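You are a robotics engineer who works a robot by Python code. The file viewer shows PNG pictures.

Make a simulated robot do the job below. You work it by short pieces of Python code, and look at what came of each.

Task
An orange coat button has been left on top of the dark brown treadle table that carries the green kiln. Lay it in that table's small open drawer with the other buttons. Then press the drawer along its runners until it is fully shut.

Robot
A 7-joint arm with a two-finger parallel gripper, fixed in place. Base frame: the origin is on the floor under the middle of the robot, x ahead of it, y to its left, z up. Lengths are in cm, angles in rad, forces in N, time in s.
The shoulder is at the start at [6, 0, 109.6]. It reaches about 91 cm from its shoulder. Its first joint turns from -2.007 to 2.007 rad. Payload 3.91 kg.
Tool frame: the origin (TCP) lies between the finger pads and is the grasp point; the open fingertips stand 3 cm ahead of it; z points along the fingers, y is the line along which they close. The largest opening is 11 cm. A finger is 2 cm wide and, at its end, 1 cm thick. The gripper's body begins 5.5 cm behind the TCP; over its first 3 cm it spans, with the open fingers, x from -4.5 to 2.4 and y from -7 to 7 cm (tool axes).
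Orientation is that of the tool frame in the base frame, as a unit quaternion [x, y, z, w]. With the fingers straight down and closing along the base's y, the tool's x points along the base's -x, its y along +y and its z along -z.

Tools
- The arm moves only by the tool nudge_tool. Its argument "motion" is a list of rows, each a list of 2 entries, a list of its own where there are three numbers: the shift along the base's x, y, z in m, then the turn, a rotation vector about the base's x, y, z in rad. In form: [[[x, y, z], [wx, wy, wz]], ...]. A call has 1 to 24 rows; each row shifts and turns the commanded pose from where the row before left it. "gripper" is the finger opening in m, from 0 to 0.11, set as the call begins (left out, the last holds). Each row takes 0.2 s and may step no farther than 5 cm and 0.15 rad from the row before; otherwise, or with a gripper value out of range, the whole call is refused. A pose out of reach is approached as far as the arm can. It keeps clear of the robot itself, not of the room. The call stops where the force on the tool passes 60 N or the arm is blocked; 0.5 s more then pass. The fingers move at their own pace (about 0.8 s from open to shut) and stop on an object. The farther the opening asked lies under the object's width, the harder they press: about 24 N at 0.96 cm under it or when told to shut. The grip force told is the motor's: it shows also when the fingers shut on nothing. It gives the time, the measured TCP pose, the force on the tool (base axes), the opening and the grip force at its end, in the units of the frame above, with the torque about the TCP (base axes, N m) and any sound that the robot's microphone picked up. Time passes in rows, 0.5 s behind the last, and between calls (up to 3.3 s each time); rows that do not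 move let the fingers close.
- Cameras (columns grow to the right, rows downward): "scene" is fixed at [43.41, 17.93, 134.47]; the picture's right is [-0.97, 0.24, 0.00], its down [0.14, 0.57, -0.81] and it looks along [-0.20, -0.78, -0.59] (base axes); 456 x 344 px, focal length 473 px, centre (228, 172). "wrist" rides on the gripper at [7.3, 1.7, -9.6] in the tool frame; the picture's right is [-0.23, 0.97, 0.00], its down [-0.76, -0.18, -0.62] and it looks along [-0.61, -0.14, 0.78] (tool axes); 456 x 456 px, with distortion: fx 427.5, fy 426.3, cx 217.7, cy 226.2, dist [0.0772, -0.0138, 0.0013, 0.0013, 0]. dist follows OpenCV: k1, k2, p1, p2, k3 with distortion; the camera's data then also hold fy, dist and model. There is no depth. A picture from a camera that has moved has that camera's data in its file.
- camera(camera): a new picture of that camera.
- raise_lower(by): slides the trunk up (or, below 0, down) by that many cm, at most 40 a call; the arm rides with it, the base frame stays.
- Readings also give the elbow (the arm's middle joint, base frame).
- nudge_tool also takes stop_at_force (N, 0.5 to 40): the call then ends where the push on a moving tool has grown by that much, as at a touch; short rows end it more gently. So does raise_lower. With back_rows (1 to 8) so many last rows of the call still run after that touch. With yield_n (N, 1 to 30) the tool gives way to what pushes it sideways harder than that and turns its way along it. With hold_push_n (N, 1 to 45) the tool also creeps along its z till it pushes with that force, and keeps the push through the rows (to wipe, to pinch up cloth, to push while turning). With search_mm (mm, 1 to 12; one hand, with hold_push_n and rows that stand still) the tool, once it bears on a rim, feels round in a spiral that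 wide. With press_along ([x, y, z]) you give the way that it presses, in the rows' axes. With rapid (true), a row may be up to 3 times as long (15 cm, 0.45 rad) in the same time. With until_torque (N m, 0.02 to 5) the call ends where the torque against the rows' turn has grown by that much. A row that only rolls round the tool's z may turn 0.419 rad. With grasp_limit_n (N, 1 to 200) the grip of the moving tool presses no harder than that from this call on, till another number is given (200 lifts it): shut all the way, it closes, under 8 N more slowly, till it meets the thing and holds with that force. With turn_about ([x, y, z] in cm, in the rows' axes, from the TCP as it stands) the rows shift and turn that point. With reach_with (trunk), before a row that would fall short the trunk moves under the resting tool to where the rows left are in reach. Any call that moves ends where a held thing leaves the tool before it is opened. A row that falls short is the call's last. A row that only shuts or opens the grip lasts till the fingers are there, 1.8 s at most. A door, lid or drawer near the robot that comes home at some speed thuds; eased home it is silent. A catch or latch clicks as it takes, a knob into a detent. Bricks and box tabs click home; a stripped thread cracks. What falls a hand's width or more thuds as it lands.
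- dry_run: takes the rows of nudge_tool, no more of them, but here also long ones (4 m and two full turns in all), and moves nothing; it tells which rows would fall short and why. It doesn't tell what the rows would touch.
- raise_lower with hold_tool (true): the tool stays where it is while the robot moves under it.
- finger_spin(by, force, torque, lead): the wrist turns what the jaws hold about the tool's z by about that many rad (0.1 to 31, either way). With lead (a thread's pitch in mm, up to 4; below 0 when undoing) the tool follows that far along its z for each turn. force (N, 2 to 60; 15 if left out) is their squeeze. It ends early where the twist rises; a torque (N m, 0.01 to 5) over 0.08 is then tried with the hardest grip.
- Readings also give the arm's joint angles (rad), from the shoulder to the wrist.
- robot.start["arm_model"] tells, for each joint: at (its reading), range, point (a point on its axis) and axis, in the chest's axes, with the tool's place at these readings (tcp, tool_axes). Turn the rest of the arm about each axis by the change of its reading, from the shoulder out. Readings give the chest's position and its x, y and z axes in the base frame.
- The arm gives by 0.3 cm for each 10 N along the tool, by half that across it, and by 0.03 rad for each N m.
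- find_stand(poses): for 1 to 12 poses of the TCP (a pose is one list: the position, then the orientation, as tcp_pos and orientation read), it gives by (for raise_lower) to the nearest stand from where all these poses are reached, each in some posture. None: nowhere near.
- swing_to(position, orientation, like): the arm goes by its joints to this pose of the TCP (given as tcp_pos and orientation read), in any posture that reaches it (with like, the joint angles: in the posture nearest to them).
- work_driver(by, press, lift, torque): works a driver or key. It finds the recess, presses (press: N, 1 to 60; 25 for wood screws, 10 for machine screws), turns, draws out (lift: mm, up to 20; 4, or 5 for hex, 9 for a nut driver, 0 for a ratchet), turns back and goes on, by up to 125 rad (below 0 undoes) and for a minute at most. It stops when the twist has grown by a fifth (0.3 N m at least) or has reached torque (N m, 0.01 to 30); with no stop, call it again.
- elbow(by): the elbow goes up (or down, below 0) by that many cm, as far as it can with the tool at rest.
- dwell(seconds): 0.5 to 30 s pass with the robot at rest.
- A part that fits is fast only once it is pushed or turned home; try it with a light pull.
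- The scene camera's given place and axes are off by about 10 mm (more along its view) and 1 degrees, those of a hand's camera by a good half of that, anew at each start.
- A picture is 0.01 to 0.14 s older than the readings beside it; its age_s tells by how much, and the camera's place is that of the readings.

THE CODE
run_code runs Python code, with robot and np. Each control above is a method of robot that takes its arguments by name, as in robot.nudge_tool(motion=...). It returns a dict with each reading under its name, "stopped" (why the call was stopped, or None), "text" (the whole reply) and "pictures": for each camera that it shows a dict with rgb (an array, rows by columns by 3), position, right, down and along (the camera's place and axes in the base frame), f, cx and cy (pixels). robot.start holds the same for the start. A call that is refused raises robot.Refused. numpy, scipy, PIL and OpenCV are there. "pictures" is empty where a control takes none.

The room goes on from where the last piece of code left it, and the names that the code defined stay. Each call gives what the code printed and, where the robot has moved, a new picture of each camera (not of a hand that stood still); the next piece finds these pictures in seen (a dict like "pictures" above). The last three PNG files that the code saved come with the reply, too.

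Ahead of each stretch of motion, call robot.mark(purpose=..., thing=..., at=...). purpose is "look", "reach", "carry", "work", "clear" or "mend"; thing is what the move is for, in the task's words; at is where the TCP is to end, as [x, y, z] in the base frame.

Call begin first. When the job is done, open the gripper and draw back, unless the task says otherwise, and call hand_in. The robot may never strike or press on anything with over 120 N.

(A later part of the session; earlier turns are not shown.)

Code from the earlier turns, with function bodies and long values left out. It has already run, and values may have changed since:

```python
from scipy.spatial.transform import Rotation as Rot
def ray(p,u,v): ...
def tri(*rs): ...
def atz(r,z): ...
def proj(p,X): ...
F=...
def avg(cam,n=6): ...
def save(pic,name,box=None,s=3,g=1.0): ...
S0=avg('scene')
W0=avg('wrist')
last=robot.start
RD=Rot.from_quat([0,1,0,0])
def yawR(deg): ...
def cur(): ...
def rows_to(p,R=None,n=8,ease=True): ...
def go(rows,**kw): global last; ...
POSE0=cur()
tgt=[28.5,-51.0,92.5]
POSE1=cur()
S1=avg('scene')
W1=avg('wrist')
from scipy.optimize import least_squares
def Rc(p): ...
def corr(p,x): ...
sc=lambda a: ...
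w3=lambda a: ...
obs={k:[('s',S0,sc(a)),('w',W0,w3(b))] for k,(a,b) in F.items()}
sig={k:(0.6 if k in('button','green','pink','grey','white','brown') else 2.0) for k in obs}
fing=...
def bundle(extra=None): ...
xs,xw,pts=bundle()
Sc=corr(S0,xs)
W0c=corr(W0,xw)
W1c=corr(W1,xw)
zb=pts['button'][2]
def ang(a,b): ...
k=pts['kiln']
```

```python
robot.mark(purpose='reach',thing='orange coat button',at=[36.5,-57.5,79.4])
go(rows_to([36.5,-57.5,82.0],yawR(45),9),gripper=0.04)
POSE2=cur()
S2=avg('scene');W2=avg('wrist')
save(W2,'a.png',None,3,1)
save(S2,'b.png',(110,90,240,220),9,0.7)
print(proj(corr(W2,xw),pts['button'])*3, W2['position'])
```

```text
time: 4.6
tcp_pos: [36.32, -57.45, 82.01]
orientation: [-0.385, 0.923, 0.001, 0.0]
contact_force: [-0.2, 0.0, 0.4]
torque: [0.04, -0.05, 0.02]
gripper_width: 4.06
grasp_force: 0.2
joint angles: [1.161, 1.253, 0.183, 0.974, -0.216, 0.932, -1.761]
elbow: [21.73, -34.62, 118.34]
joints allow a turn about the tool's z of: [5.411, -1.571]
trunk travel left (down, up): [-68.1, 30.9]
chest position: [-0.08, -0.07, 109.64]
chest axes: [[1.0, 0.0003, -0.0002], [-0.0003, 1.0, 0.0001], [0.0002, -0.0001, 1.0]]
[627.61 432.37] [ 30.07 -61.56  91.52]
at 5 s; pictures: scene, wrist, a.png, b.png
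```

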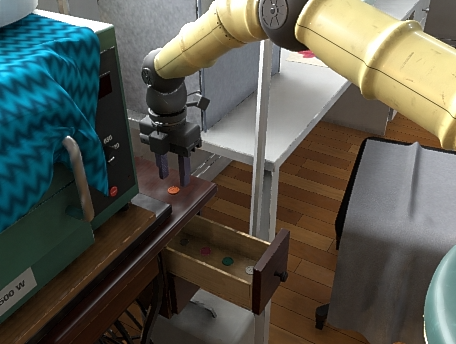

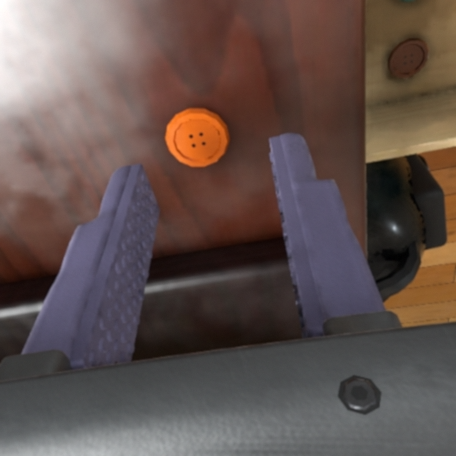

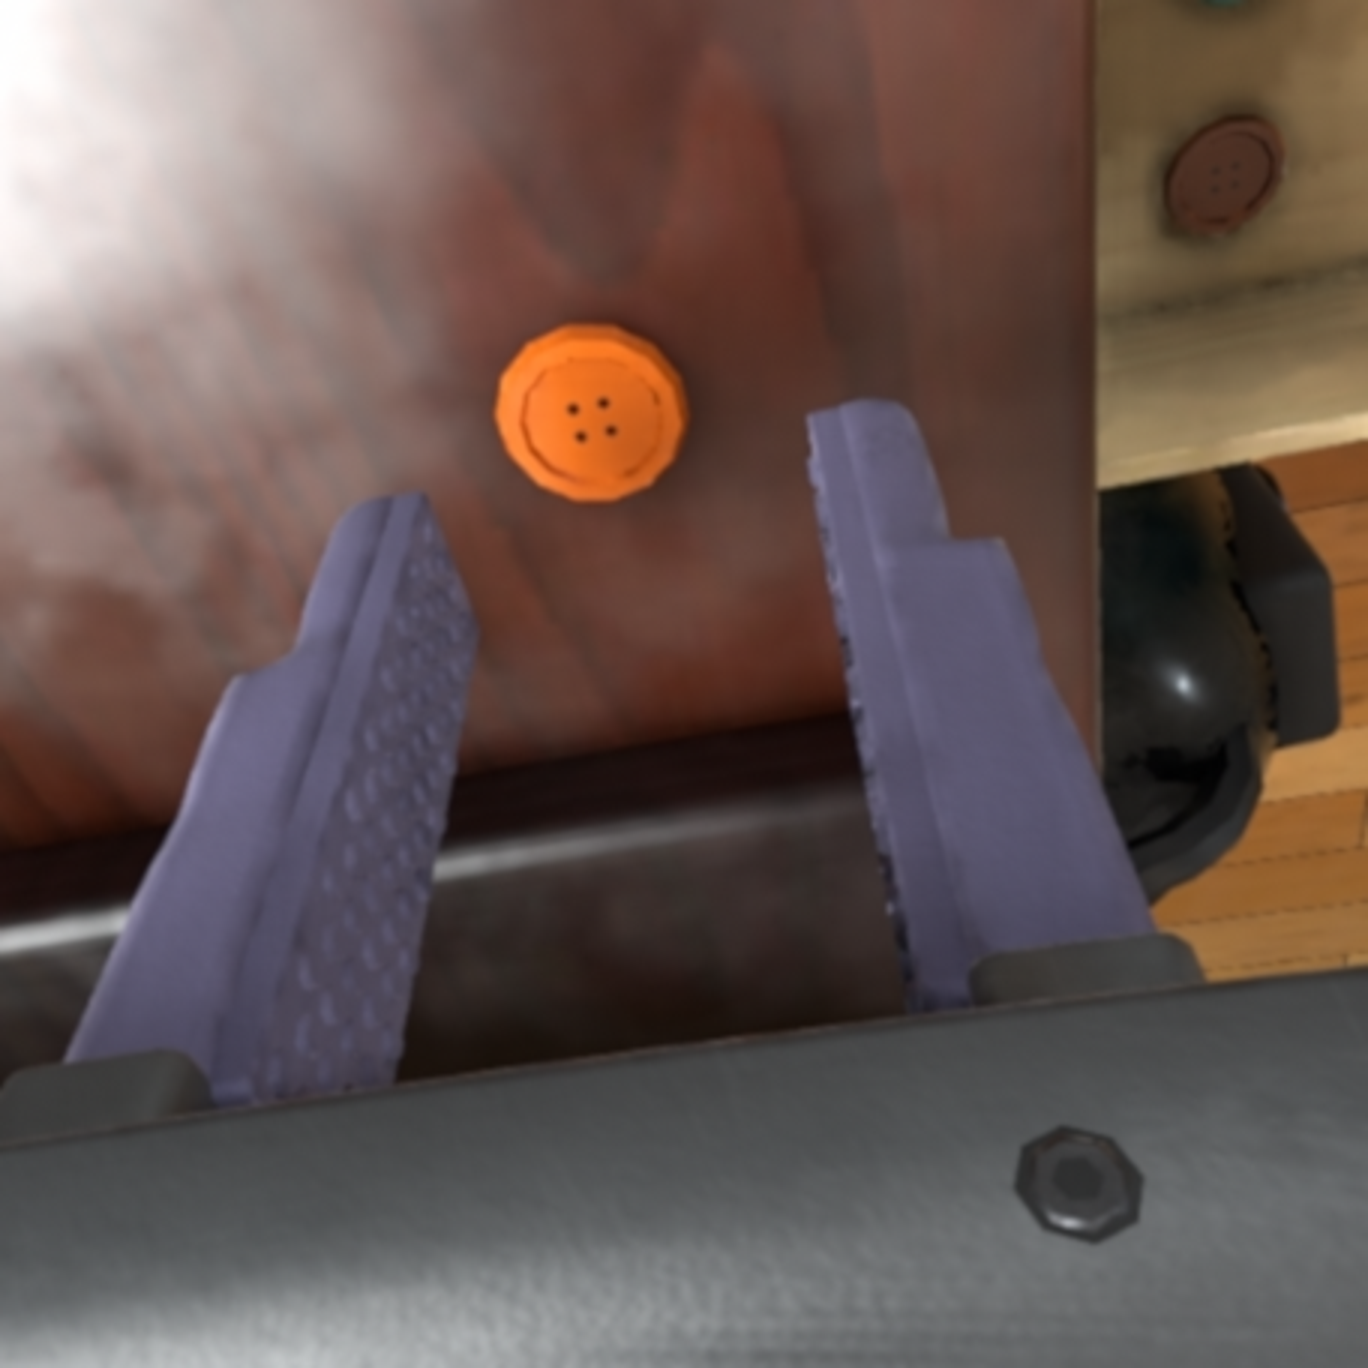

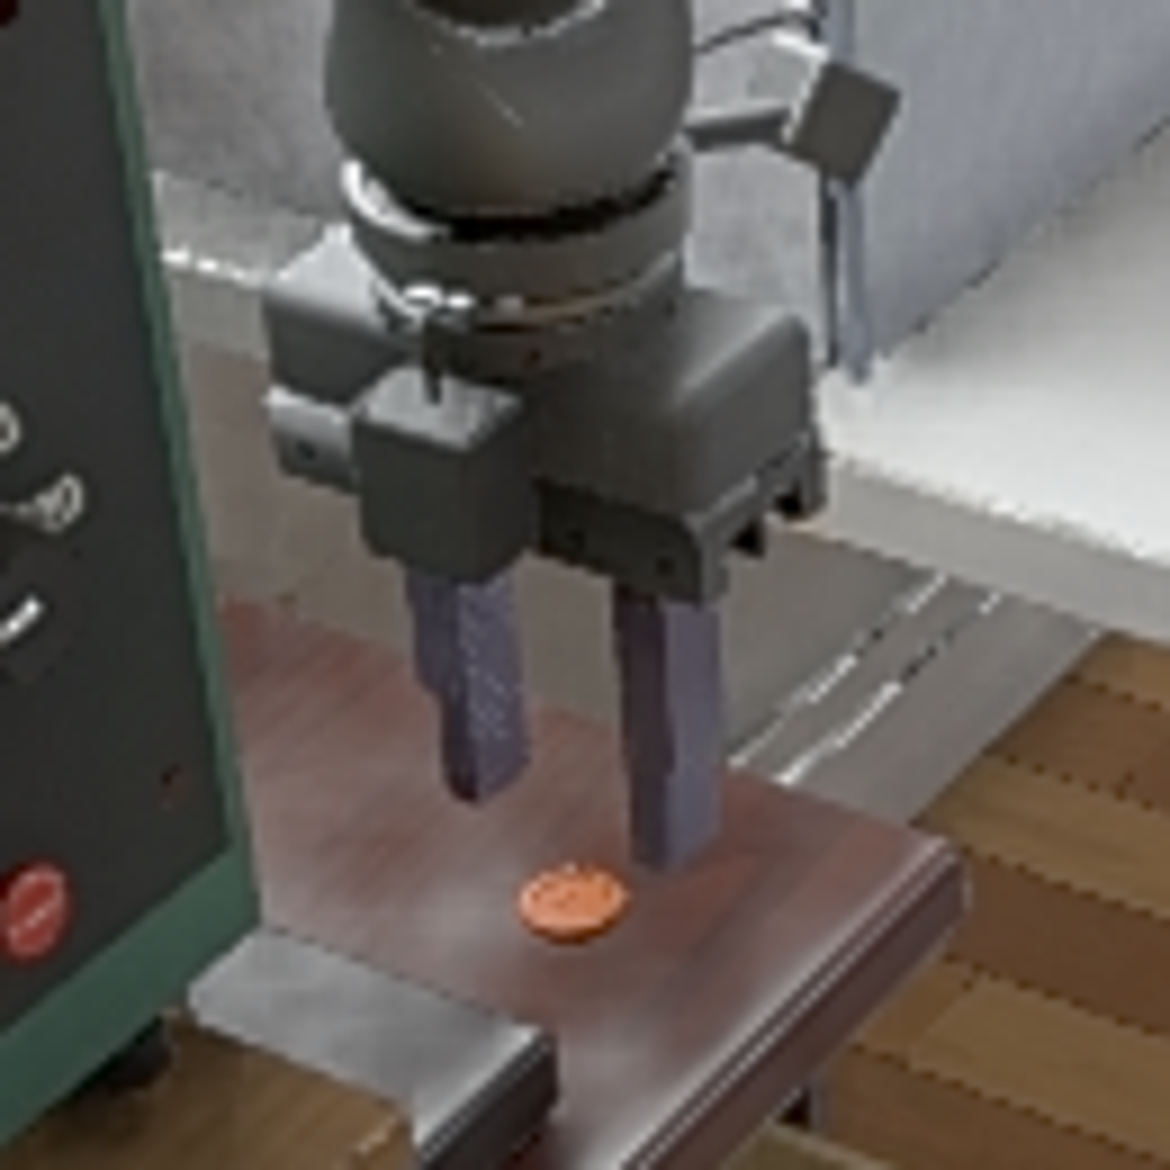

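```python
obs['button'].append(('w',W2,w3((592,420)))); obs['brown'].append(('w',W2,w3((1225,177))))
fing+= [('w',W2,POSE2,1,2.03,w3((808,415))),('w',W2,POSE2,1,-2.03,w3((426,492))),('w',W2,POSE2,-1,-2.03,w3((481,630))),
('s',S2,POSE2,1,-2.03,(110+528/9,90+762/9)),('s',S2,POSE2,-1,-2.03,(110+478/9,90+803/9)),('s',S2,POSE2,1,3.03,(110+720/9,90+830/9)),('s',S2,POSE2,-1,3.03,(110+668/9,90+875/9))]
xs,xw,pts=bundle()
Sc=corr(S0,xs);W0c=corr(W0,xw);W1c=corr(W1,xw);W2c=corr(W2,xw)
for c,p,uv in obs['button']: print(c,proj(corr(p,xs if c=='s' else xw),pts['button'])-uv)
print('in tool',POSE2[1].inv().apply(pts['button']-POSE2[0]))
for W,(t,R) in((W0,POSE0),(W1,POSE1),(W2,POSE2)): print(R.inv().apply(W['position']-t), np.degrees((R.inv()*Rot.from_matrix(Rc(W))).as_rotvec()))
print('rim',[np.linalg.norm(atz(ray(W2c,*w3(u)),pts['button'][2])-pts['button']).round(2) for u in[(496,412),(688,415),(592,503),(592,323)]])
```

```text
cost 16.80547993023055 134 scene [-1.01 -0.3  -1.29] [0.22 0.16 0.97] wrist [ 0.33 -0.26  0.46] [ 0.16  0.08 -0.48] [ 0.94 -0.01]
button [ 36.79 -57.84  76.08] [0.07 0.05 0.18]
tcorner [ 27.78 -58.14  75.85] [0.17 0.19 0.48]
green [ 27.69 -49.18  61.78] [0.1  0.13 0.23]
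pink [ 31.59 -53.17  61.81] [0.08 0.12 0.23]
grey [ 35.5  -57.28  61.78] [0.11 0.14 0.22]
white [ 23.77 -45.44  61.8 ] [0.1  0.12 0.23]
front_out [ 25.27 -35.1   72.9 ] [0.2  0.17 0.42]
front_in [ 26.33 -36.16  72.81] [0.21 0.17 0.42]
plate [ 38.15 -51.18  77.92] [0.29 0.13 0.38]
board [ 41.48 -47.61  79.51] [0.27 0.12 0.32]
kiln [ 43.42 -52.53  81.31] [0.9  0.16 0.81]
brown [ 31.05 -45.88  61.77] [0.08 0.1  0.21]
purple [ 27.17 -41.91  61.79] [0.15 0.17 0.23]
sidecorner [ 26.36 -36.33  67.86] [0.15 0.22 0.42]
s [-0.65  0.77]
w [0.23 0.14]
w [-1.2   0.02]
w [ 0.29 -0.05]
in tool [-0.05 -0.62  5.93]
[ 7.46  1.6  -9.59] [-27.33 -34.62  98.5 ]
[ 7.27  1.68 -9.49] [-27.48 -34.53  98.91]
[ 7.31  1.57 -9.51] [-27.32 -34.52  98.83]
rim [np.float64(1.23), np.float64(1.21), np.float64(1.22), np.float64(1.29)]
at 5 s; pictures: none, as the robot has not moved
```

```python
Z=[0,0,0]
robot.mark(purpose='reach',thing='orange coat button',at=[36.77,-57.84,78.8])
rows=rows_to([36.75,-57.84,79.7],None,5,ease=False)+[[[0,0,-0.0012],Z]]*13
go(rows,stop_at_force=3)
W3=avg('wrist',3);S3=avg('scene',3)
save(W3,'a.png',(100,90,340,300),5,1)
save(S3,'b.png',(140,150,210,215),14,0.7)
```

```text
time: 7.9
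tcp_pos: [36.98, -57.97, 78.98]
orientation: [-0.383, 0.924, 0.0, -0.001]
contact_force: [-1.3, -0.6, 1.1]
torque: [-0.01, -0.02, 0.02]
gripper_width: 4.04
grasp_force: 0.0
joint angles: [1.15, 1.332, 0.18, 0.894, -0.218, 0.93, -1.763]
elbow: [22.55, -34.92, 115.3]
joints allow a turn about the tool's z of: [5.236, -1.396]
trunk travel left (down, up): [-68.1, 30.9]
chest position: [-0.09, -0.06, 109.64]
chest axes: [[1.0, 0.0002, -0.0001], [-0.0002, 1.0, 0.0], [0.0001, 0.0, 1.0]]
stopped in row 14: the force on the tool changed by as much as was asked; the commanded pose now lies on the row's line, as far along as the tool got
at 8 s; pictures: scene, wrist, a.png, b.png
```

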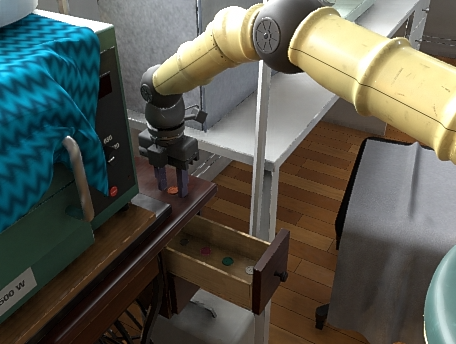

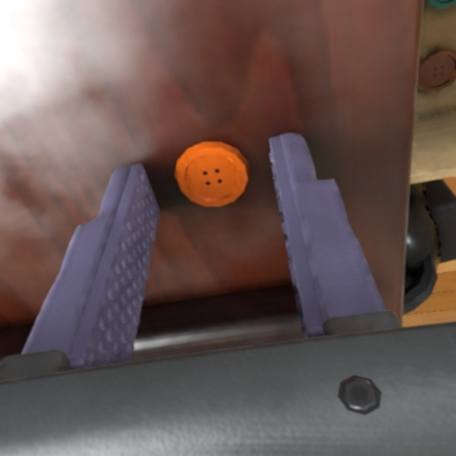

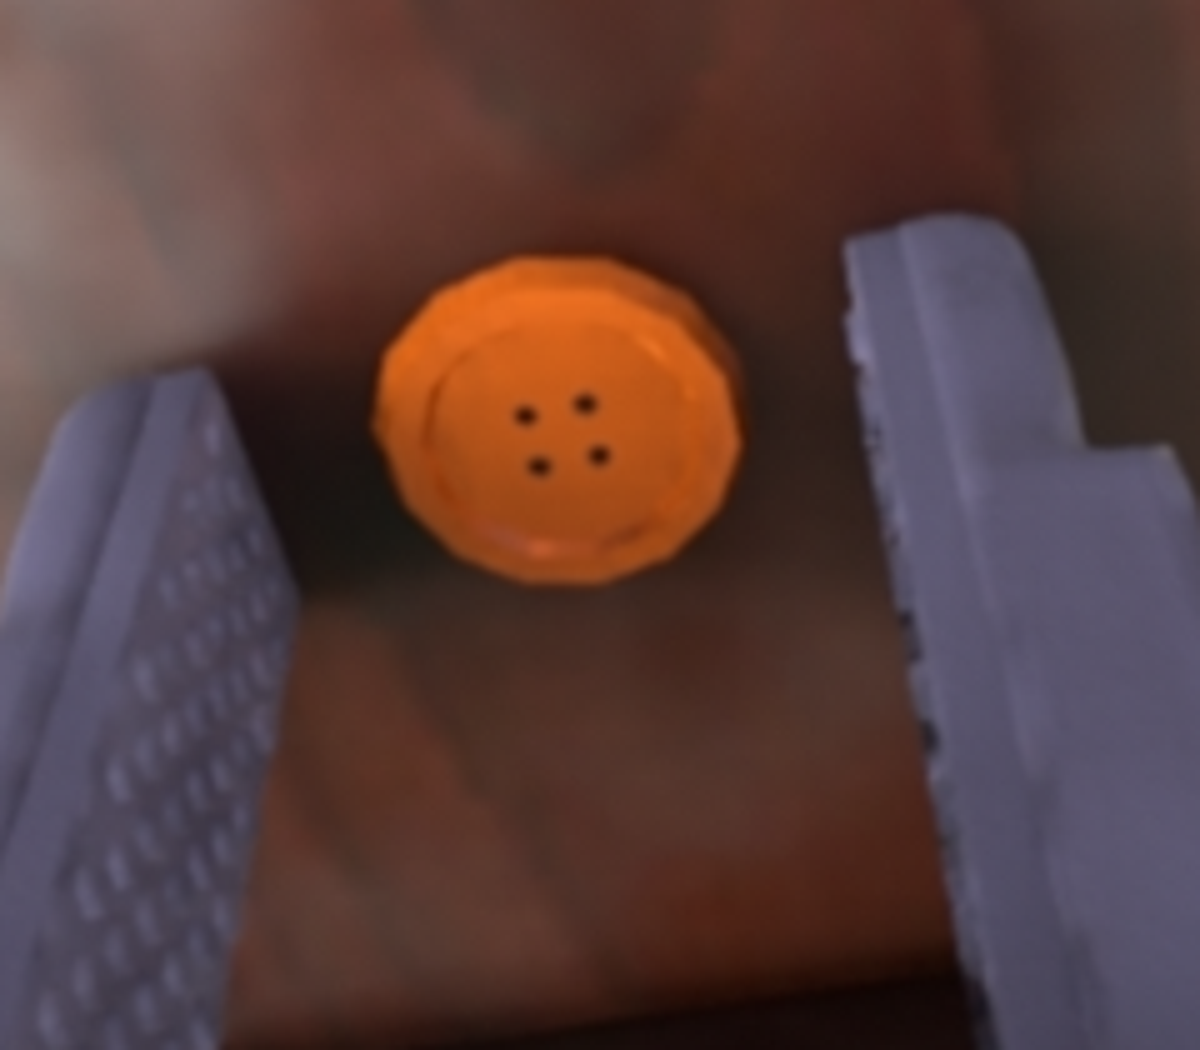

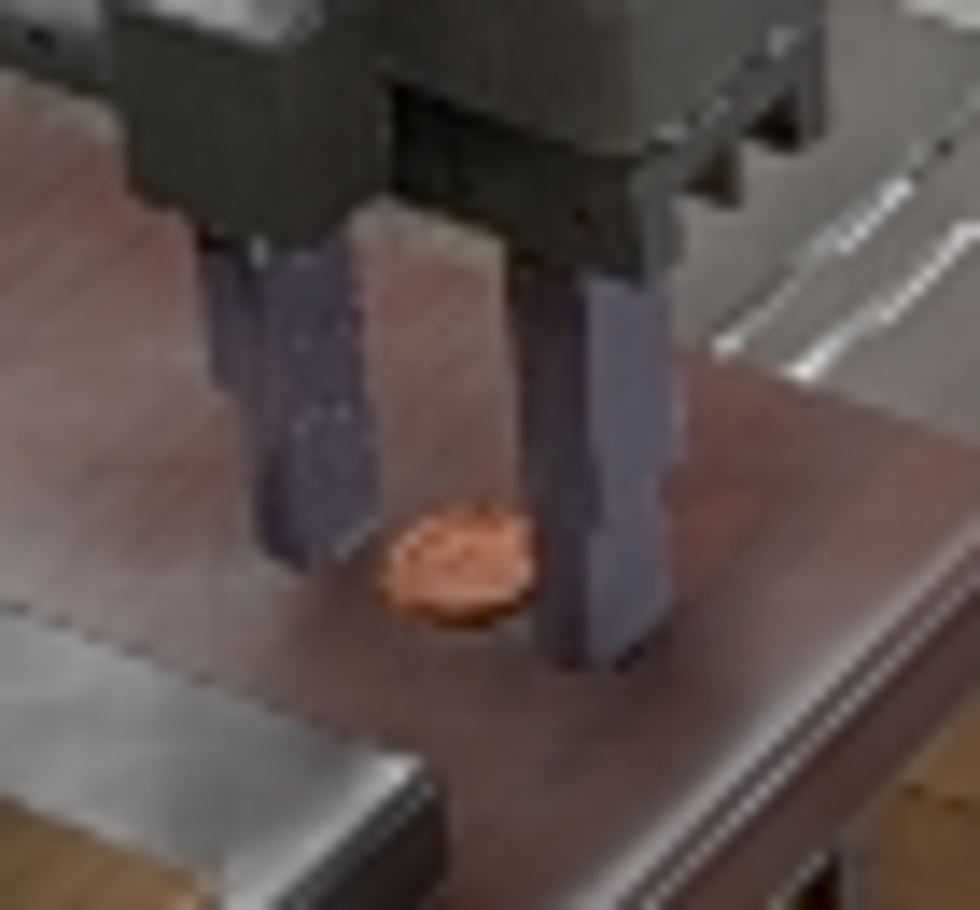

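```python
POSE3=cur()
robot.mark(purpose='reach',thing='orange coat button',at=list(POSE3[0]))
go([[Z,Z]]*3,gripper=0.0,grasp_limit_n=10)
W4=avg('wrist',3)
save(W4,'a.png',(100,90,340,300),5,1)
obs['button'].append(('w',W3,(100+562/5,90+435/5))); obs['brown'].append(('w',W3,(438,70.3)))
xs,xw,pts=bundle(lambda p:[(p['button'][2]-76.25)/0.1])
Sc=corr(S0,xs);W0c=corr(W0,xw);W1c=corr(W1,xw);W2c=corr(W2,xw);W3c=corr(W3,xw)
d=np.array([1,-1,0])/2**.5; e=np.array([1,1,0])/2**.5
de=lambda X:np.array([X@d,X@e,X[2]])
xyz=lambda a,b,z:a*d+b*e+np.array([0,0,z])
for k in pts: print(k,de(pts[k]))
def atd(r,D):
    o,v=r; return o+v*(D-o@d)/(v@d)
def ate(r,E):
    o,v=r; return o+v*(E-o@e)/(v@e)
print('table edge W2',[de(atz(ray(W2c,*w3(u)),75.7)) for u in[(1096,20),(1100,700)]])
print('table lower edge W0',[de(atz(ray(W0c,*w3(u)),73.8)) for u in[(305,440),(650,620)]])
b8=lambda u:(140+u[0]/8,190+u[1]/8)
fo=de(pts['front_out'])
print('front face',[de(atd(ray(Sc,*b8(u)),fo[0])) for u in[(968,648),(1197,328),(952,998),(1085,675)]])
print('knob',[de(ate(ray(Sc,*b8(u)),-13.2)) for u in[(1150,692),(1183,690)]])
print('lower front',[de(ate(ray(Sc,*b8(u)),fo[1])) for u in[(300,993),(262,980),(272,690),(225,668)]])
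print('sides',[de(atz(ray(Sc,*b8(u)),pts['sidecorner'][2])) for u in[(195,460),(880,765),(450,203),(1040,435)]])
```

```text
time: 9.6
tcp_pos: [36.95, -57.92, 78.98]
orientation: [-0.383, 0.924, 0.0, 0.0]
contact_force: [-0.2, 0.1, 1.4]
mean force: [0.0, -0.24, 0.96]
torque: [0.01, -0.02, 0.02]
gripper_width: 2.31
grasp_force: 9.0
joint angles: [1.15, 1.33, 0.178, 0.901, -0.218, 0.927, -1.761]
elbow: [22.53, -34.76, 115.23]
joints allow a turn about the tool's z of: [5.236, -1.396]
trunk travel left (down, up): [-68.1, 30.9]
chest position: [-0.06, -0.06, 109.64]
chest axes: [[1.0, 0.0, -0.0001], [0.0, 1.0, 0.0], [0.0001, 0.0, 1.0]]
cost 17.719091595255968 139 scene [-0.95 -0.31 -1.26] [0.24 0.12 0.99] wrist [ 0.36 -0.23  0.4 ] [ 0.15 -0.01 -0.55] [ 0.94 -0.06]
button [ 36.77 -57.87  76.2 ] [0.05 0.04 0.1 ]
tcorner [ 27.78 -58.18  75.91] [0.17 0.19 0.47]
green [ 27.69 -49.25  61.8 ] [0.09 0.12 0.2 ]
pink [ 31.61 -53.23  61.83] [0.08 0.12 0.2 ]
grey [ 35.51 -57.36  61.79] [0.1  0.13 0.2 ]
white [ 23.76 -45.51  61.81] [0.1  0.11 0.2 ]
front_out [ 25.26 -35.14  72.93] [0.19 0.17 0.41]
front_in [ 26.32 -36.2   72.84] [0.2  0.16 0.42]
plate [ 38.15 -51.21  77.98] [0.28 0.13 0.37]
board [ 41.47 -47.63  79.57] [0.27 0.12 0.31]
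kiln [ 43.39 -52.55  81.4 ] [0.9  0.16 0.8 ]
brown [ 31.05 -45.94  61.78] [0.07 0.09 0.18]
purple [ 27.18 -41.97  61.8 ] [0.15 0.16 0.2 ]
sidecorner [ 26.36 -36.38  67.9 ] [0.15 0.21 0.41]
button [ 66.92 -14.92  76.2 ]
tcorner [ 60.79 -21.49  75.91]
green [ 54.4  -15.25  61.8 ]
pink [ 59.99 -15.29  61.83]
grey [ 65.67 -15.45  61.79]
white [ 48.98 -15.38  61.81]
front_out [42.71 -6.99 72.93]
front_in [44.21 -6.98 72.84]
plate [63.18 -9.23 77.98]
board [63.01 -4.36 79.57]
kiln [67.84 -6.47 81.4 ]
brown [ 54.44 -10.52  61.78]
purple [ 48.89 -10.46  61.8 ]
sidecorner [44.36 -7.08 67.9 ]
table edge W2 [array([ 60.62, -18.02,  75.7 ]), array([60.58, -8.4 , 75.7 ])]
table lower edge W0 [array([ 60.51, -21.32,  73.8 ]), array([60.55, -9.81, 73.8 ])]
front face [array([42.71, -7.02, 72.97]), array([ 42.71, -19.21,  72.56]), array([42.71, -6.93, 61.  ]), array([ 42.71, -13.71,  65.63])]
knob [array([ 40.81, -13.2 ,  66.57]), array([ 39.99, -13.2 ,  67.1 ])]
lower front [array([62.77, -6.99, 48.13]), array([64.1 , -6.99, 47.85]), array([62.51, -6.99, 60.69]), array([64.01, -6.99, 60.7 ])]
sides [array([64.34, -7.23, 67.9 ]), array([44.82, -7.06, 67.9 ]), array([ 64.13, -18.53,  67.9 ]), array([ 46.33, -18.42,  67.9 ])]
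at 10 s; pictures: scene, wrist, a.png
```

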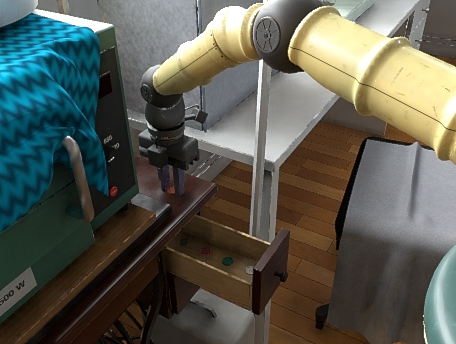

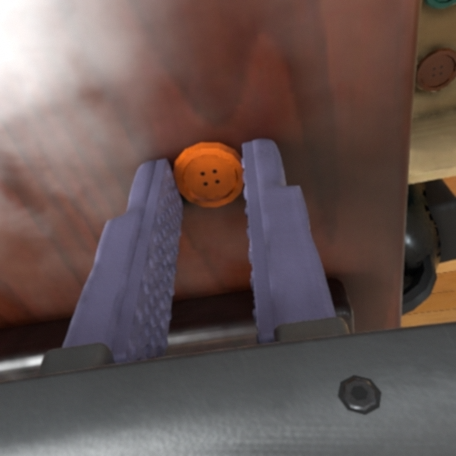

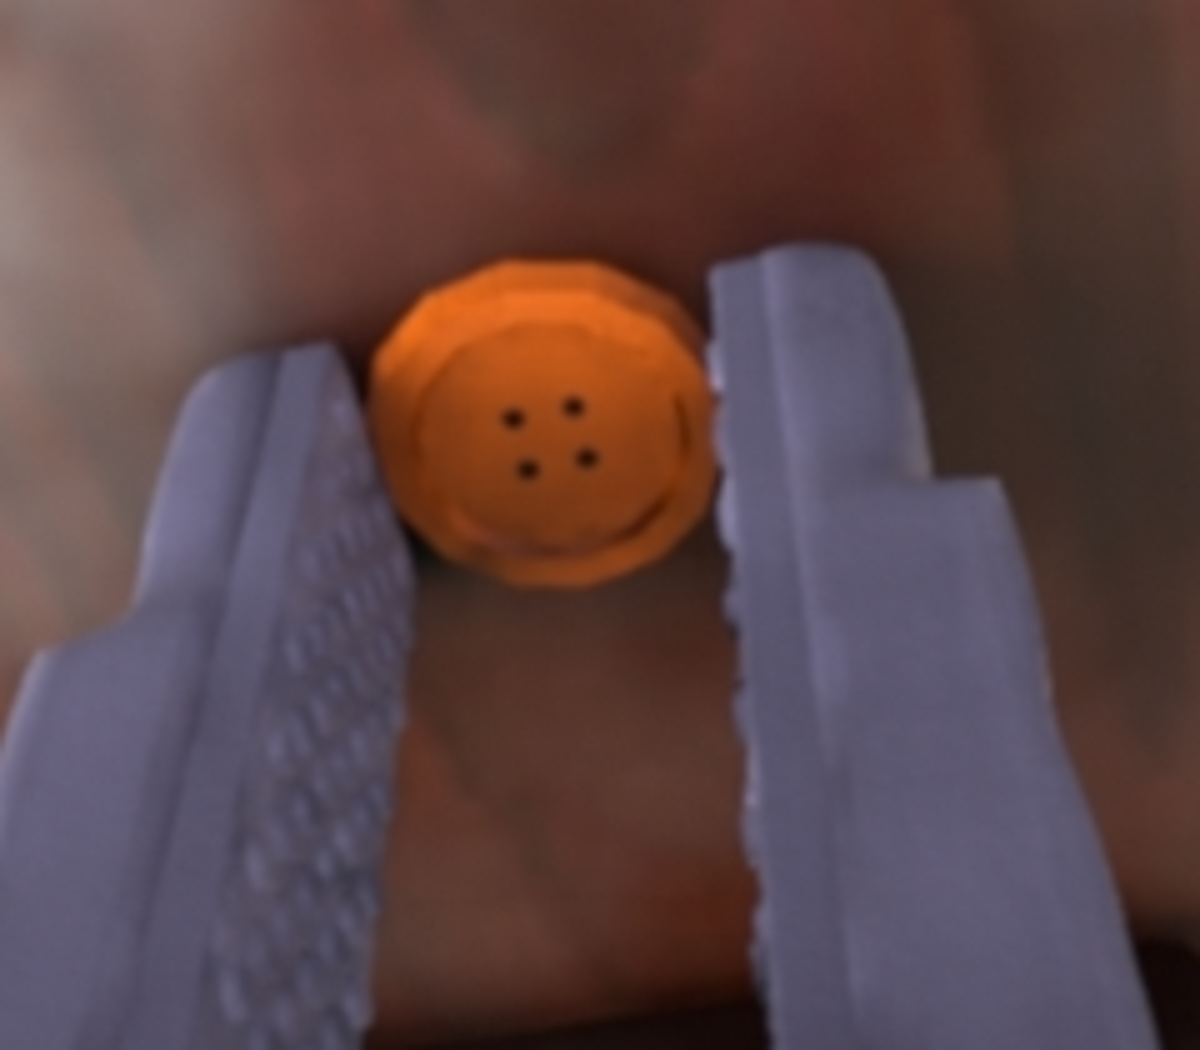

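```python
t,R=POSE2
body=[de(atz(ray(Sc,110+u[0]/9,90+u[1]/9),t[2]+5.5))-de(t) for u in[(283,470),(700,603),(825,505)]]
print('body',body); assert max(abs(b[0]) for b in body)<7
from scipy.interpolate import PchipInterpolator
def path_rows(wps,n,Rend=None,rspan=(0,1)):
    p0,R0=cur(); W=np.array([p0]+[np.array(w,float) for w in wps])
    s=np.r_[0,np.cumsum(np.linalg.norm(np.diff(W,axis=0),axis=1))]; s/=s[-1]
    t=np.linspace(0,1,n+1); u=0.8*(1-np.cos(np.pi*t))/2+0.2*t
    P=PchipInterpolator(s,W)(u)
    w=np.zeros(3) if Rend is None else (Rend*R0.inv()).as_rotvec()
    k=np.clip((t-rspan[0])/(rspan[1]-rspan[0]),0,1)
    return [[(a/100).tolist(),(w*b).tolist()] for a,b in zip(np.diff(P,axis=0),np.diff(k))],P,k
c=de(cur()[0])
rows,Pth,_=path_rows([xyz(c[0]-0.3,c[1],80.8),xyz(63,-14.2,82.5),xyz(56.5,-13.2,81.8),xyz(52.3,-12.9,77.5),xyz(51.8,-12.9,73),xyz(51.8,-12.9,67.0)],18)
print(np.array([de(p) for p in Pth]))
print(robot.dry_run(motion=rows+[[[0,0,-0.03],Z]])['text'])
robot.mark(purpose='carry',thing='orange coat button',at=list(xyz(51.8,-12.9,64.6)))
go(rows,stop_at_force=None) if False else go(rows)
POSE5=cur();W5=avg('wrist',3);S5=avg('scene',3)
save(W5,'a.png',None,3,0.8)
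save(S5,'b.png',(150,160,310,330),7,0.7)
for k in('green','brown','white','purple','pink'): print(k,proj(corr(W5,xw),pts[k])*3)
print(de(POSE5[0]))
```

```text
body [array([5.31, 2.18, 5.5 ]), array([-5.26,  2.04,  5.5 ]), array([-5.48, -2.26,  5.5 ])]
[[ 67.08 -14.83  78.98]
 [ 67.05 -14.83  79.56]
 [ 66.9  -14.83  80.43]
 [ 66.48 -14.79  81.22]
 [ 65.16 -14.57  82.01]
 [ 63.24 -14.24  82.49]
 [ 61.27 -13.91  82.44]
 [ 59.02 -13.55  82.23]
 [ 56.84 -13.24  81.87]
 [ 54.82 -13.05  80.93]
 [ 53.01 -12.93  79.02]
 [ 52.2  -12.9   77.  ]
 [ 51.89 -12.9   74.84]
 [ 51.8  -12.9   72.79]
 [ 51.8  -12.9   71.03]
 [ 51.8  -12.9   69.54]
 [ 51.8  -12.9   68.36]
 [ 51.8  -12.9   67.5 ]
 [ 51.8  -12.9   67.  ]]
every row is in reach
time: 13.6
tcp_pos: [27.46, -45.72, 67.1]
orientation: [-0.383, 0.924, 0.0, 0.0]
contact_force: [0.1, -0.1, -0.3]
torque: [0.02, -0.01, -0.01]
gripper_width: 2.31
grasp_force: 9.5
joint angles: [1.192, 1.3, 0.086, 1.569, -0.297, 0.284, -1.669]
elbow: [20.57, -35.62, 116.52]
joints allow a turn about the tool's z of: [5.934, -1.92]
trunk travel left (down, up): [-68.1, 30.9]
chest position: [-0.08, -0.07, 109.64]
chest axes: [[1.0, 0.0003, -0.0001], [-0.0003, 1.0, 0.0], [0.0001, 0.0, 1.0]]
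green [354.61 304.74]
brown [477.62 628.25]
white [823.11 188.4 ]
purple [880.53 560.21]
pink [-95.28 395.22]
[ 51.75 -12.91  67.1 ]
at 14 s; pictures: scene, wrist, a.png, b.png
```

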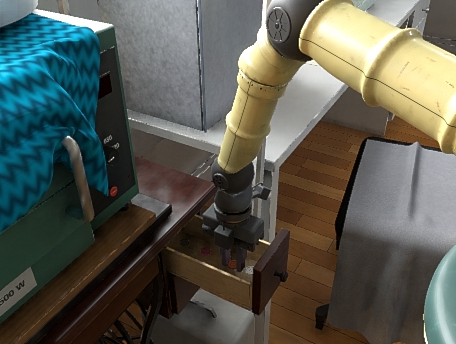

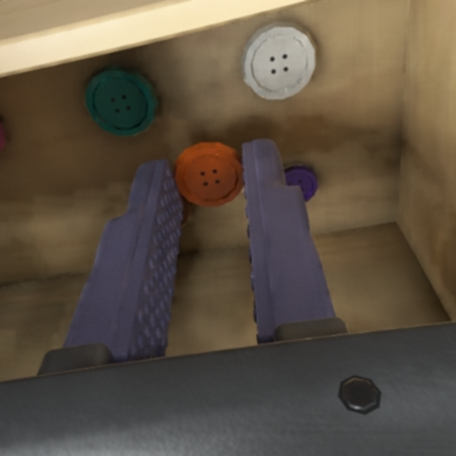

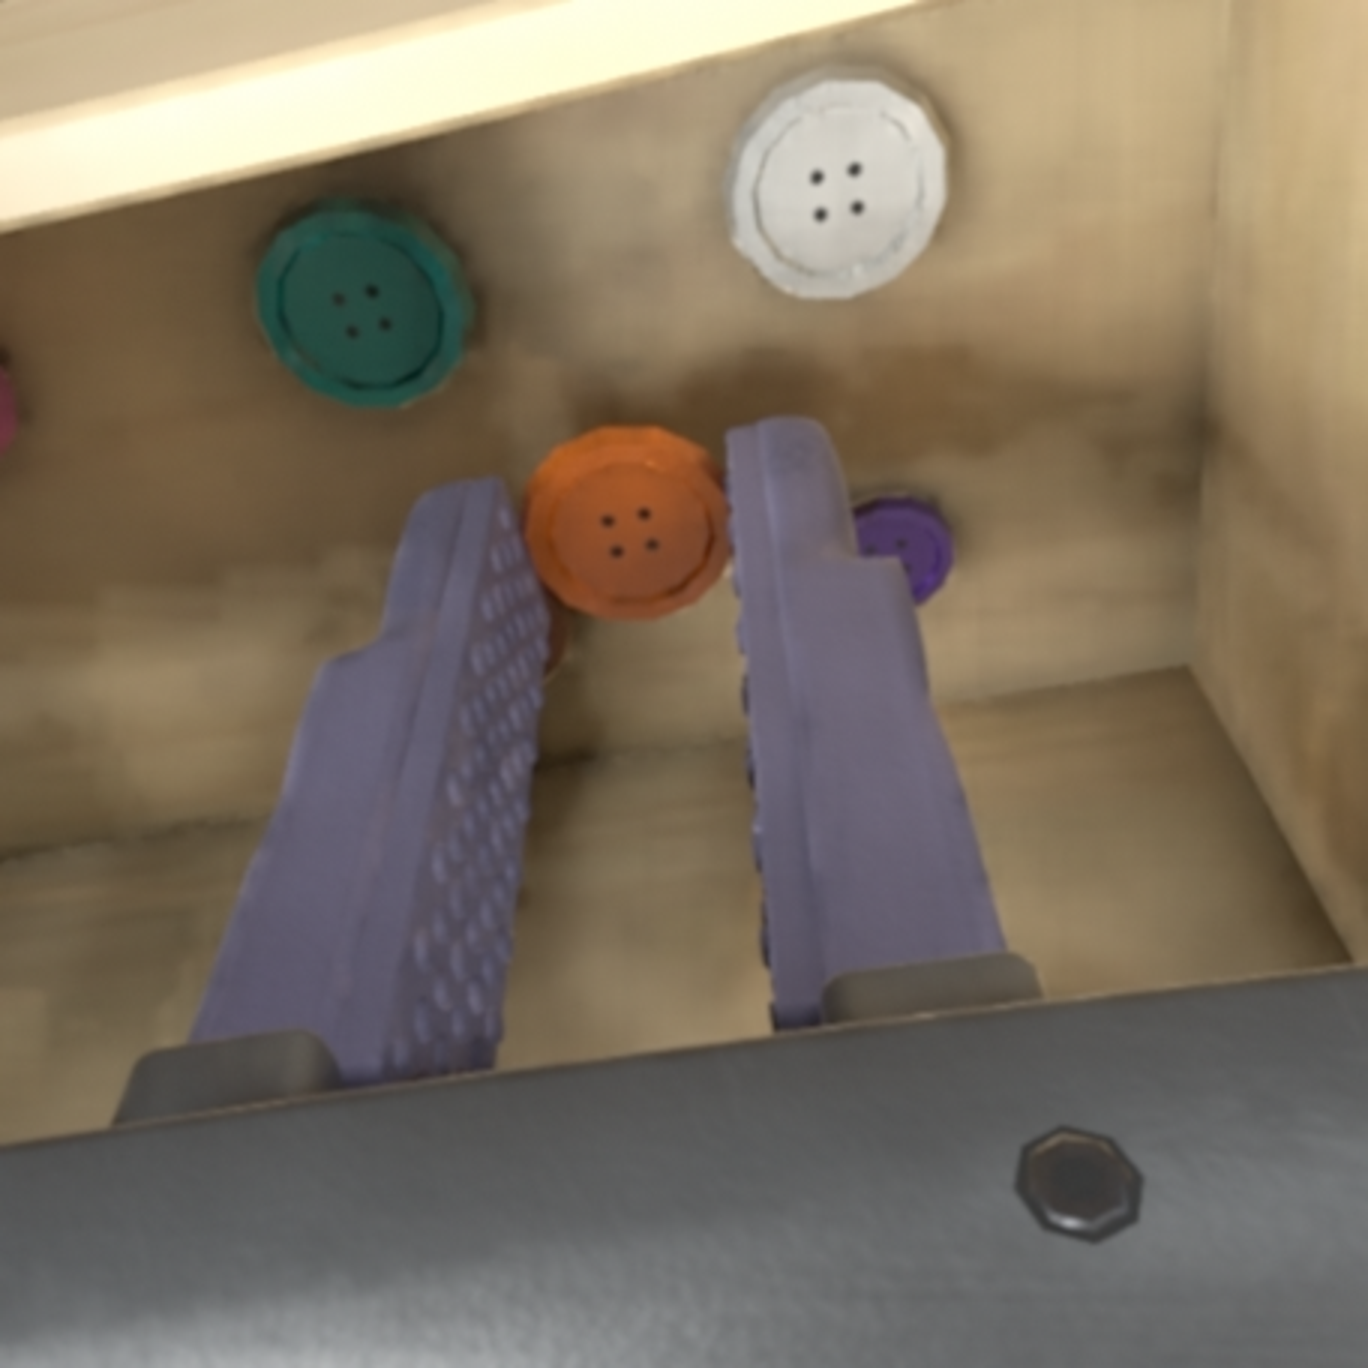

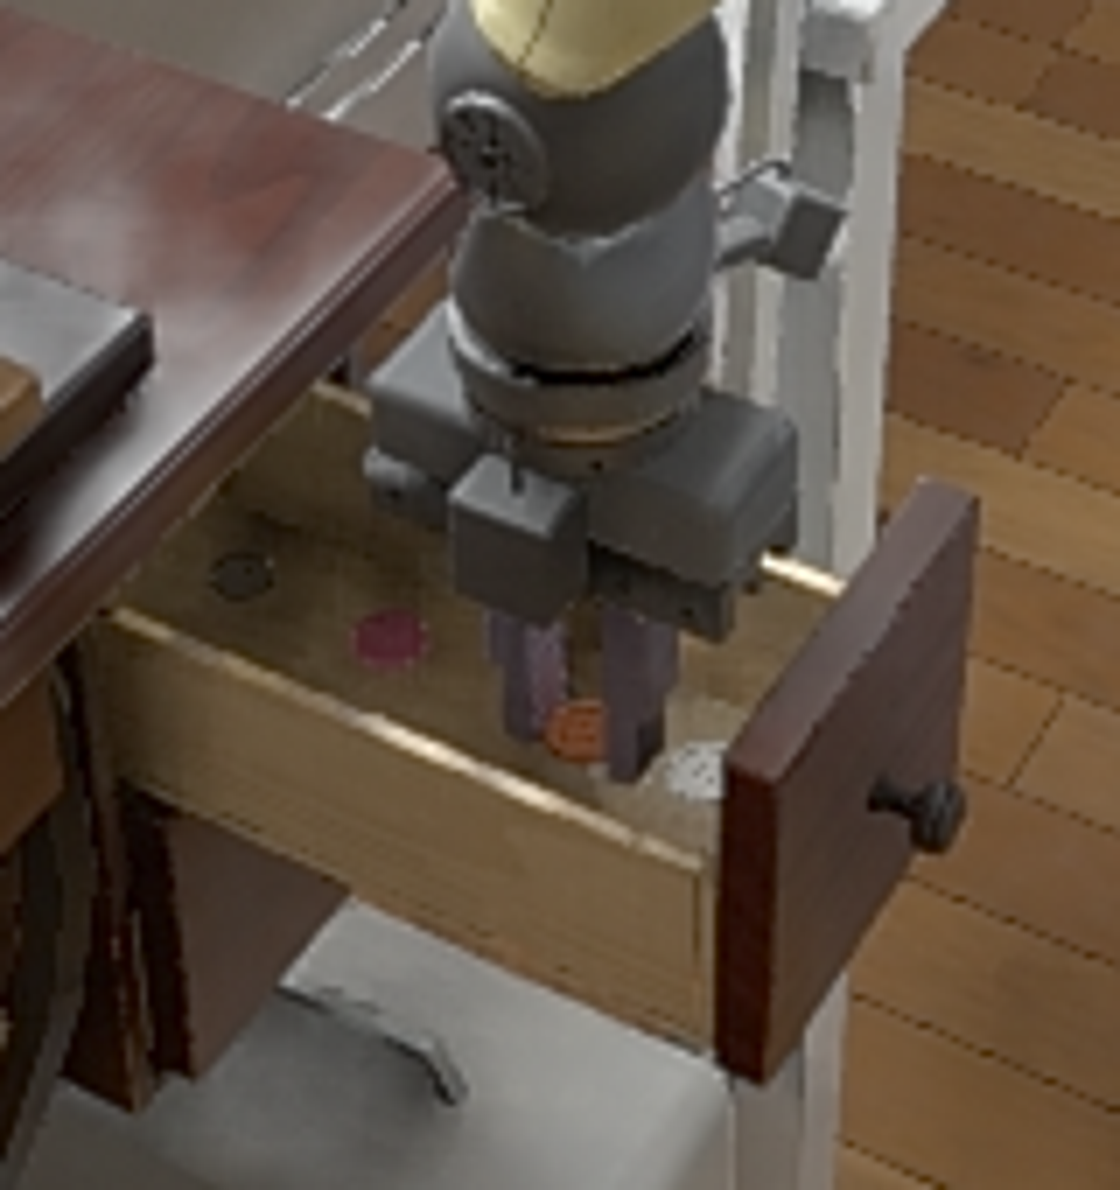

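```python
robot.mark(purpose='carry',thing='orange coat button',at=list(xyz(51.5,-12.85,64.6)))
rows=rows_to(xyz(51.5,-12.85,65.3),None,4,ease=False)+[[[0,0,-0.0012],Z]]*12
go(rows,stop_at_force=3)
POSE6=cur();print(de(POSE6[0]))
W6=avg('wrist',3);save(W6,'a.png',None,3,0.8)
```

```text
time: 16.3
tcp_pos: [27.22, -45.57, 64.71]
orientation: [-0.383, 0.924, 0.0, 0.0]
contact_force: [0.0, 0.3, 2.3]
torque: [-0.02, -0.03, -0.01]
gripper_width: 2.31
grasp_force: 8.7
joint angles: [1.187, 1.353, 0.079, 1.534, -0.302, 0.265, -1.663]
elbow: [20.83, -35.75, 114.52]
joints allow a turn about the tool's z of: [5.934, -2.094]
trunk travel left (down, up): [-68.1, 30.9]
chest position: [-0.07, -0.06, 109.64]
chest axes: [[1.0, -0.0001, -0.0001], [0.0001, 1.0, 0.0], [0.0001, 0.0, 1.0]]
stopped in row 11: the force on the tool changed by as much as was asked; the commanded pose now lies on the row's line, as far along as the tool got
[ 51.47 -12.98  64.71]
at 16 s; pictures: scene, wrist, a.png
```

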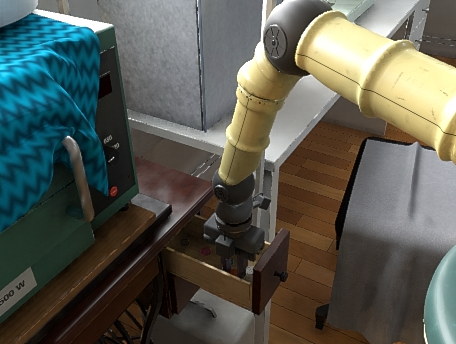

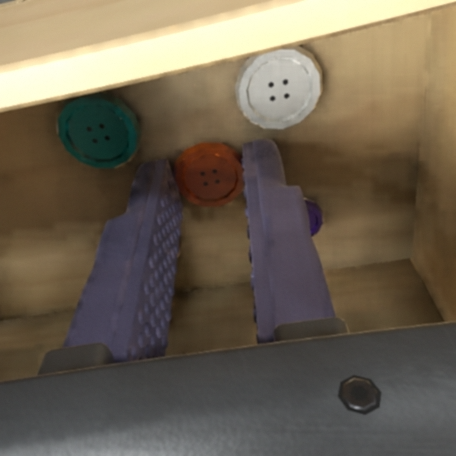

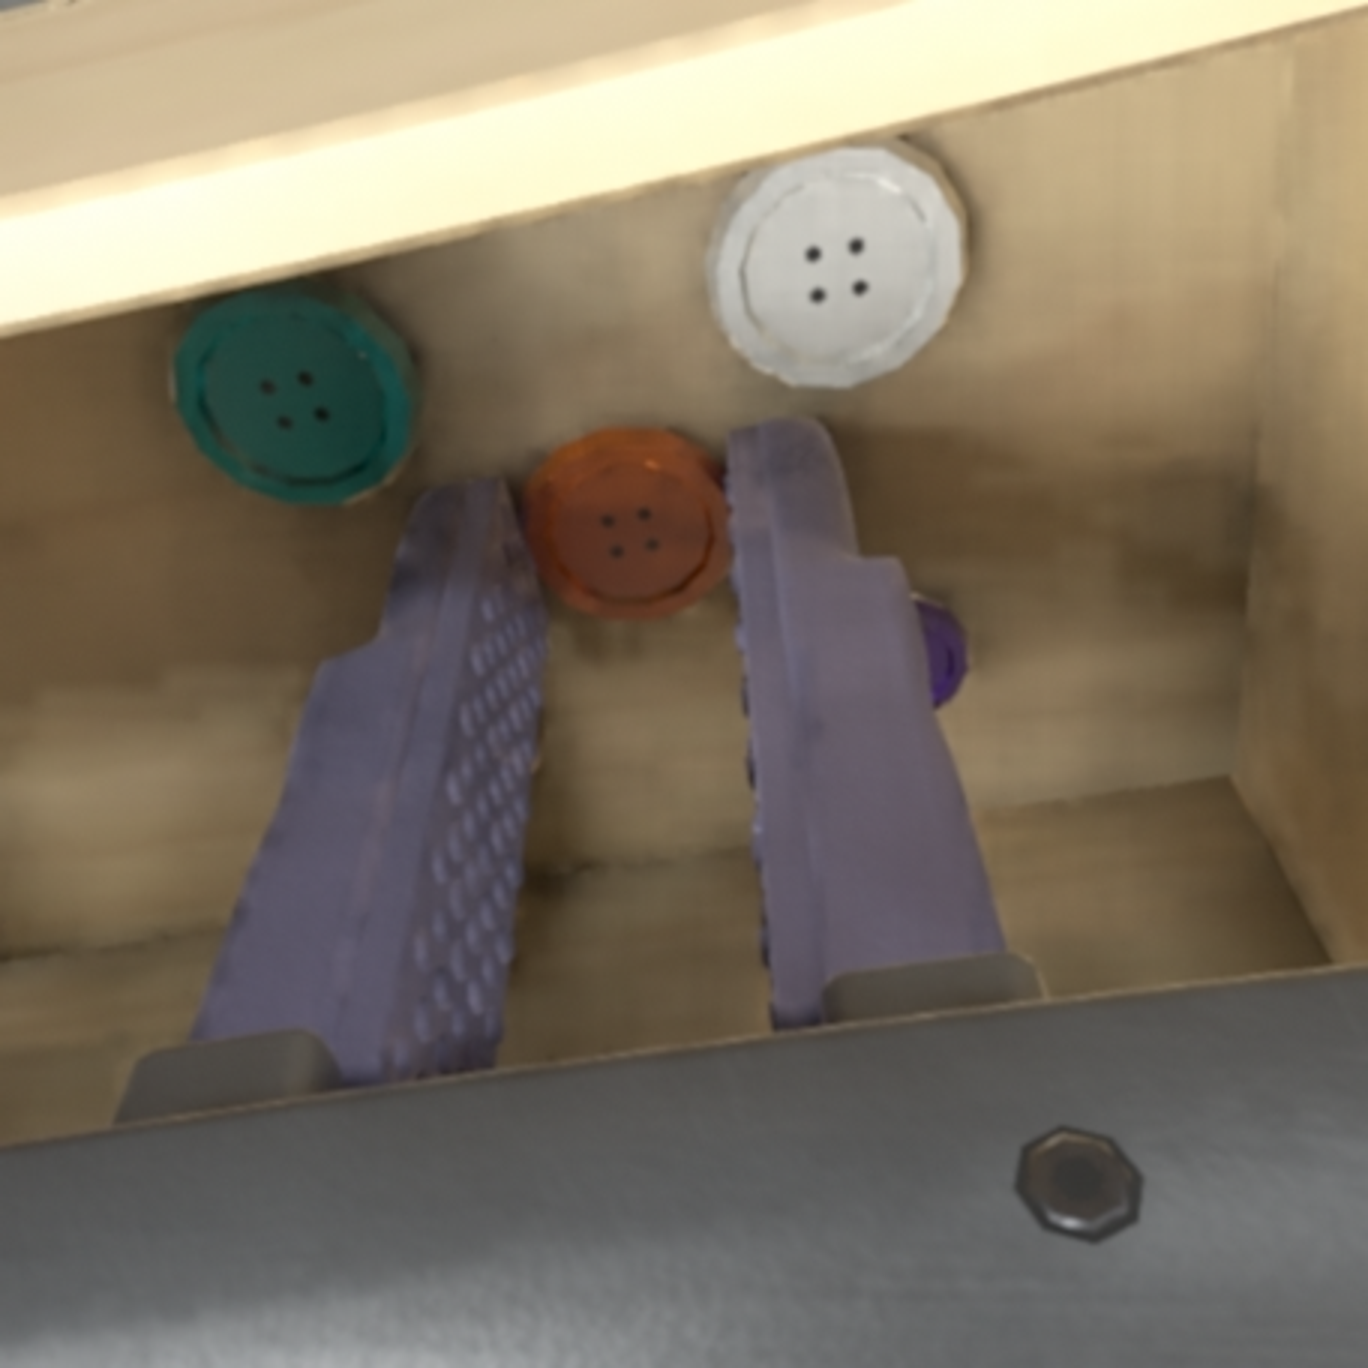

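```python
robot.mark(purpose='clear',thing='orange coat button',at=list(xyz(51.2,-12.9,77.0)))
rows=[[Z,Z]]*3+rows_to(xyz(51.2,-12.9,77.0),None,8)
go(rows,gripper=0.03)
POSE7=cur();print(de(POSE7[0]))
W7=avg('wrist',3);S7=avg('scene',3);save(W7,'a.png',None,3,0.8)
def pushR(th): return Rot.from_rotvec(-e*np.radians(th))*yawR(45)
print(pushR(48).apply([0,0,1]))
rows,Pth,k=path_rows([xyz(47,-12.2,79.0),xyz(41,-11.2,78.6),xyz(37.4,-10.3,74.5),xyz(37.6,-10.1,69.2)],14,pushR(48),(0.05,0.9))
for p,kk in zip(Pth,k):
    R=pushR(48*kk); print(de(p),de(p+R.apply([0,-1.3,3])),de(p+R.apply([0,1.3,3])))
print(robot.dry_run(motion=rows+[[(d*0.04).tolist(),Z]]*6)['text'])
```

```text
time: 19.2
tcp_pos: [27.29, -45.18, 77.04]
orientation: [-0.383, 0.924, 0.0, 0.0]
contact_force: [-0.7, -0.8, 1.3]
torque: [0.0, 0.03, -0.02]
gripper_width: 3.02
grasp_force: 0.0
joint angles: [1.22, 1.059, 0.122, 1.735, -0.304, 0.365, -1.66]
elbow: [18.85, -33.42, 125.27]
joints allow a turn about the tool's z of: [5.934, -2.094]
trunk travel left (down, up): [-68.1, 30.9]
chest position: [-0.08, -0.07, 109.64]
chest axes: [[1.0, 0.0003, -0.0001], [-0.0003, 1.0, 0.0001], [0.0001, -0.0001, 1.0]]
[ 51.24 -12.65  77.04]
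[ 0.53 -0.53 -0.67]
[ 51.24 -12.65  77.04] [ 52.54 -12.65  74.04] [ 49.94 -12.65  74.04]
[ 50.79 -12.61  77.37] [ 52.15 -12.61  74.4 ] [ 49.55 -12.61  74.34]
[ 49.95 -12.54  77.93] [ 51.52 -12.54  75.07] [ 48.93 -12.54  74.83]
[ 48.74 -12.41  78.59] [ 50.51 -12.41  75.84] [ 47.94 -12.41  75.42]
[ 47.19 -12.23  78.99] [ 49.15 -12.23  76.37] [ 46.62 -12.23  75.78]
[ 45.25 -11.95  78.96] [ 47.38 -11.95  76.49] [ 44.9  -11.95  75.71]
[ 43.02 -11.59  78.83] [ 45.32 -11.59  76.51] [ 42.9  -11.59  75.56]
[ 40.98 -11.2   78.6 ] [ 43.44 -11.2   76.45] [ 41.1  -11.2   75.33]
[ 39.07 -10.74  77.48] [ 41.68 -10.74  75.5 ] [ 39.42 -10.74  74.22]
[ 37.65 -10.37  75.54] [ 40.39 -10.37  73.75] [ 38.22 -10.37  72.32]
[ 37.4  -10.3   73.79] [ 40.26 -10.3   72.2 ] [ 38.2  -10.3   70.61]
[ 37.42 -10.28  72.19] [ 40.38 -10.28  70.81] [ 38.44 -10.28  69.08]
[ 37.48 -10.22  70.81] [ 40.53 -10.22  69.64] [ 38.71 -10.22  67.78]
[ 37.55 -10.15  69.79] [ 40.65 -10.15  68.74] [ 38.91 -10.15  66.81]
[ 37.6 -10.1  69.2] [ 40.7  -10.1   68.16] [ 38.96 -10.1   66.23]
every row is in reach
at 19 s; pictures: scene, wrist, a.png
```

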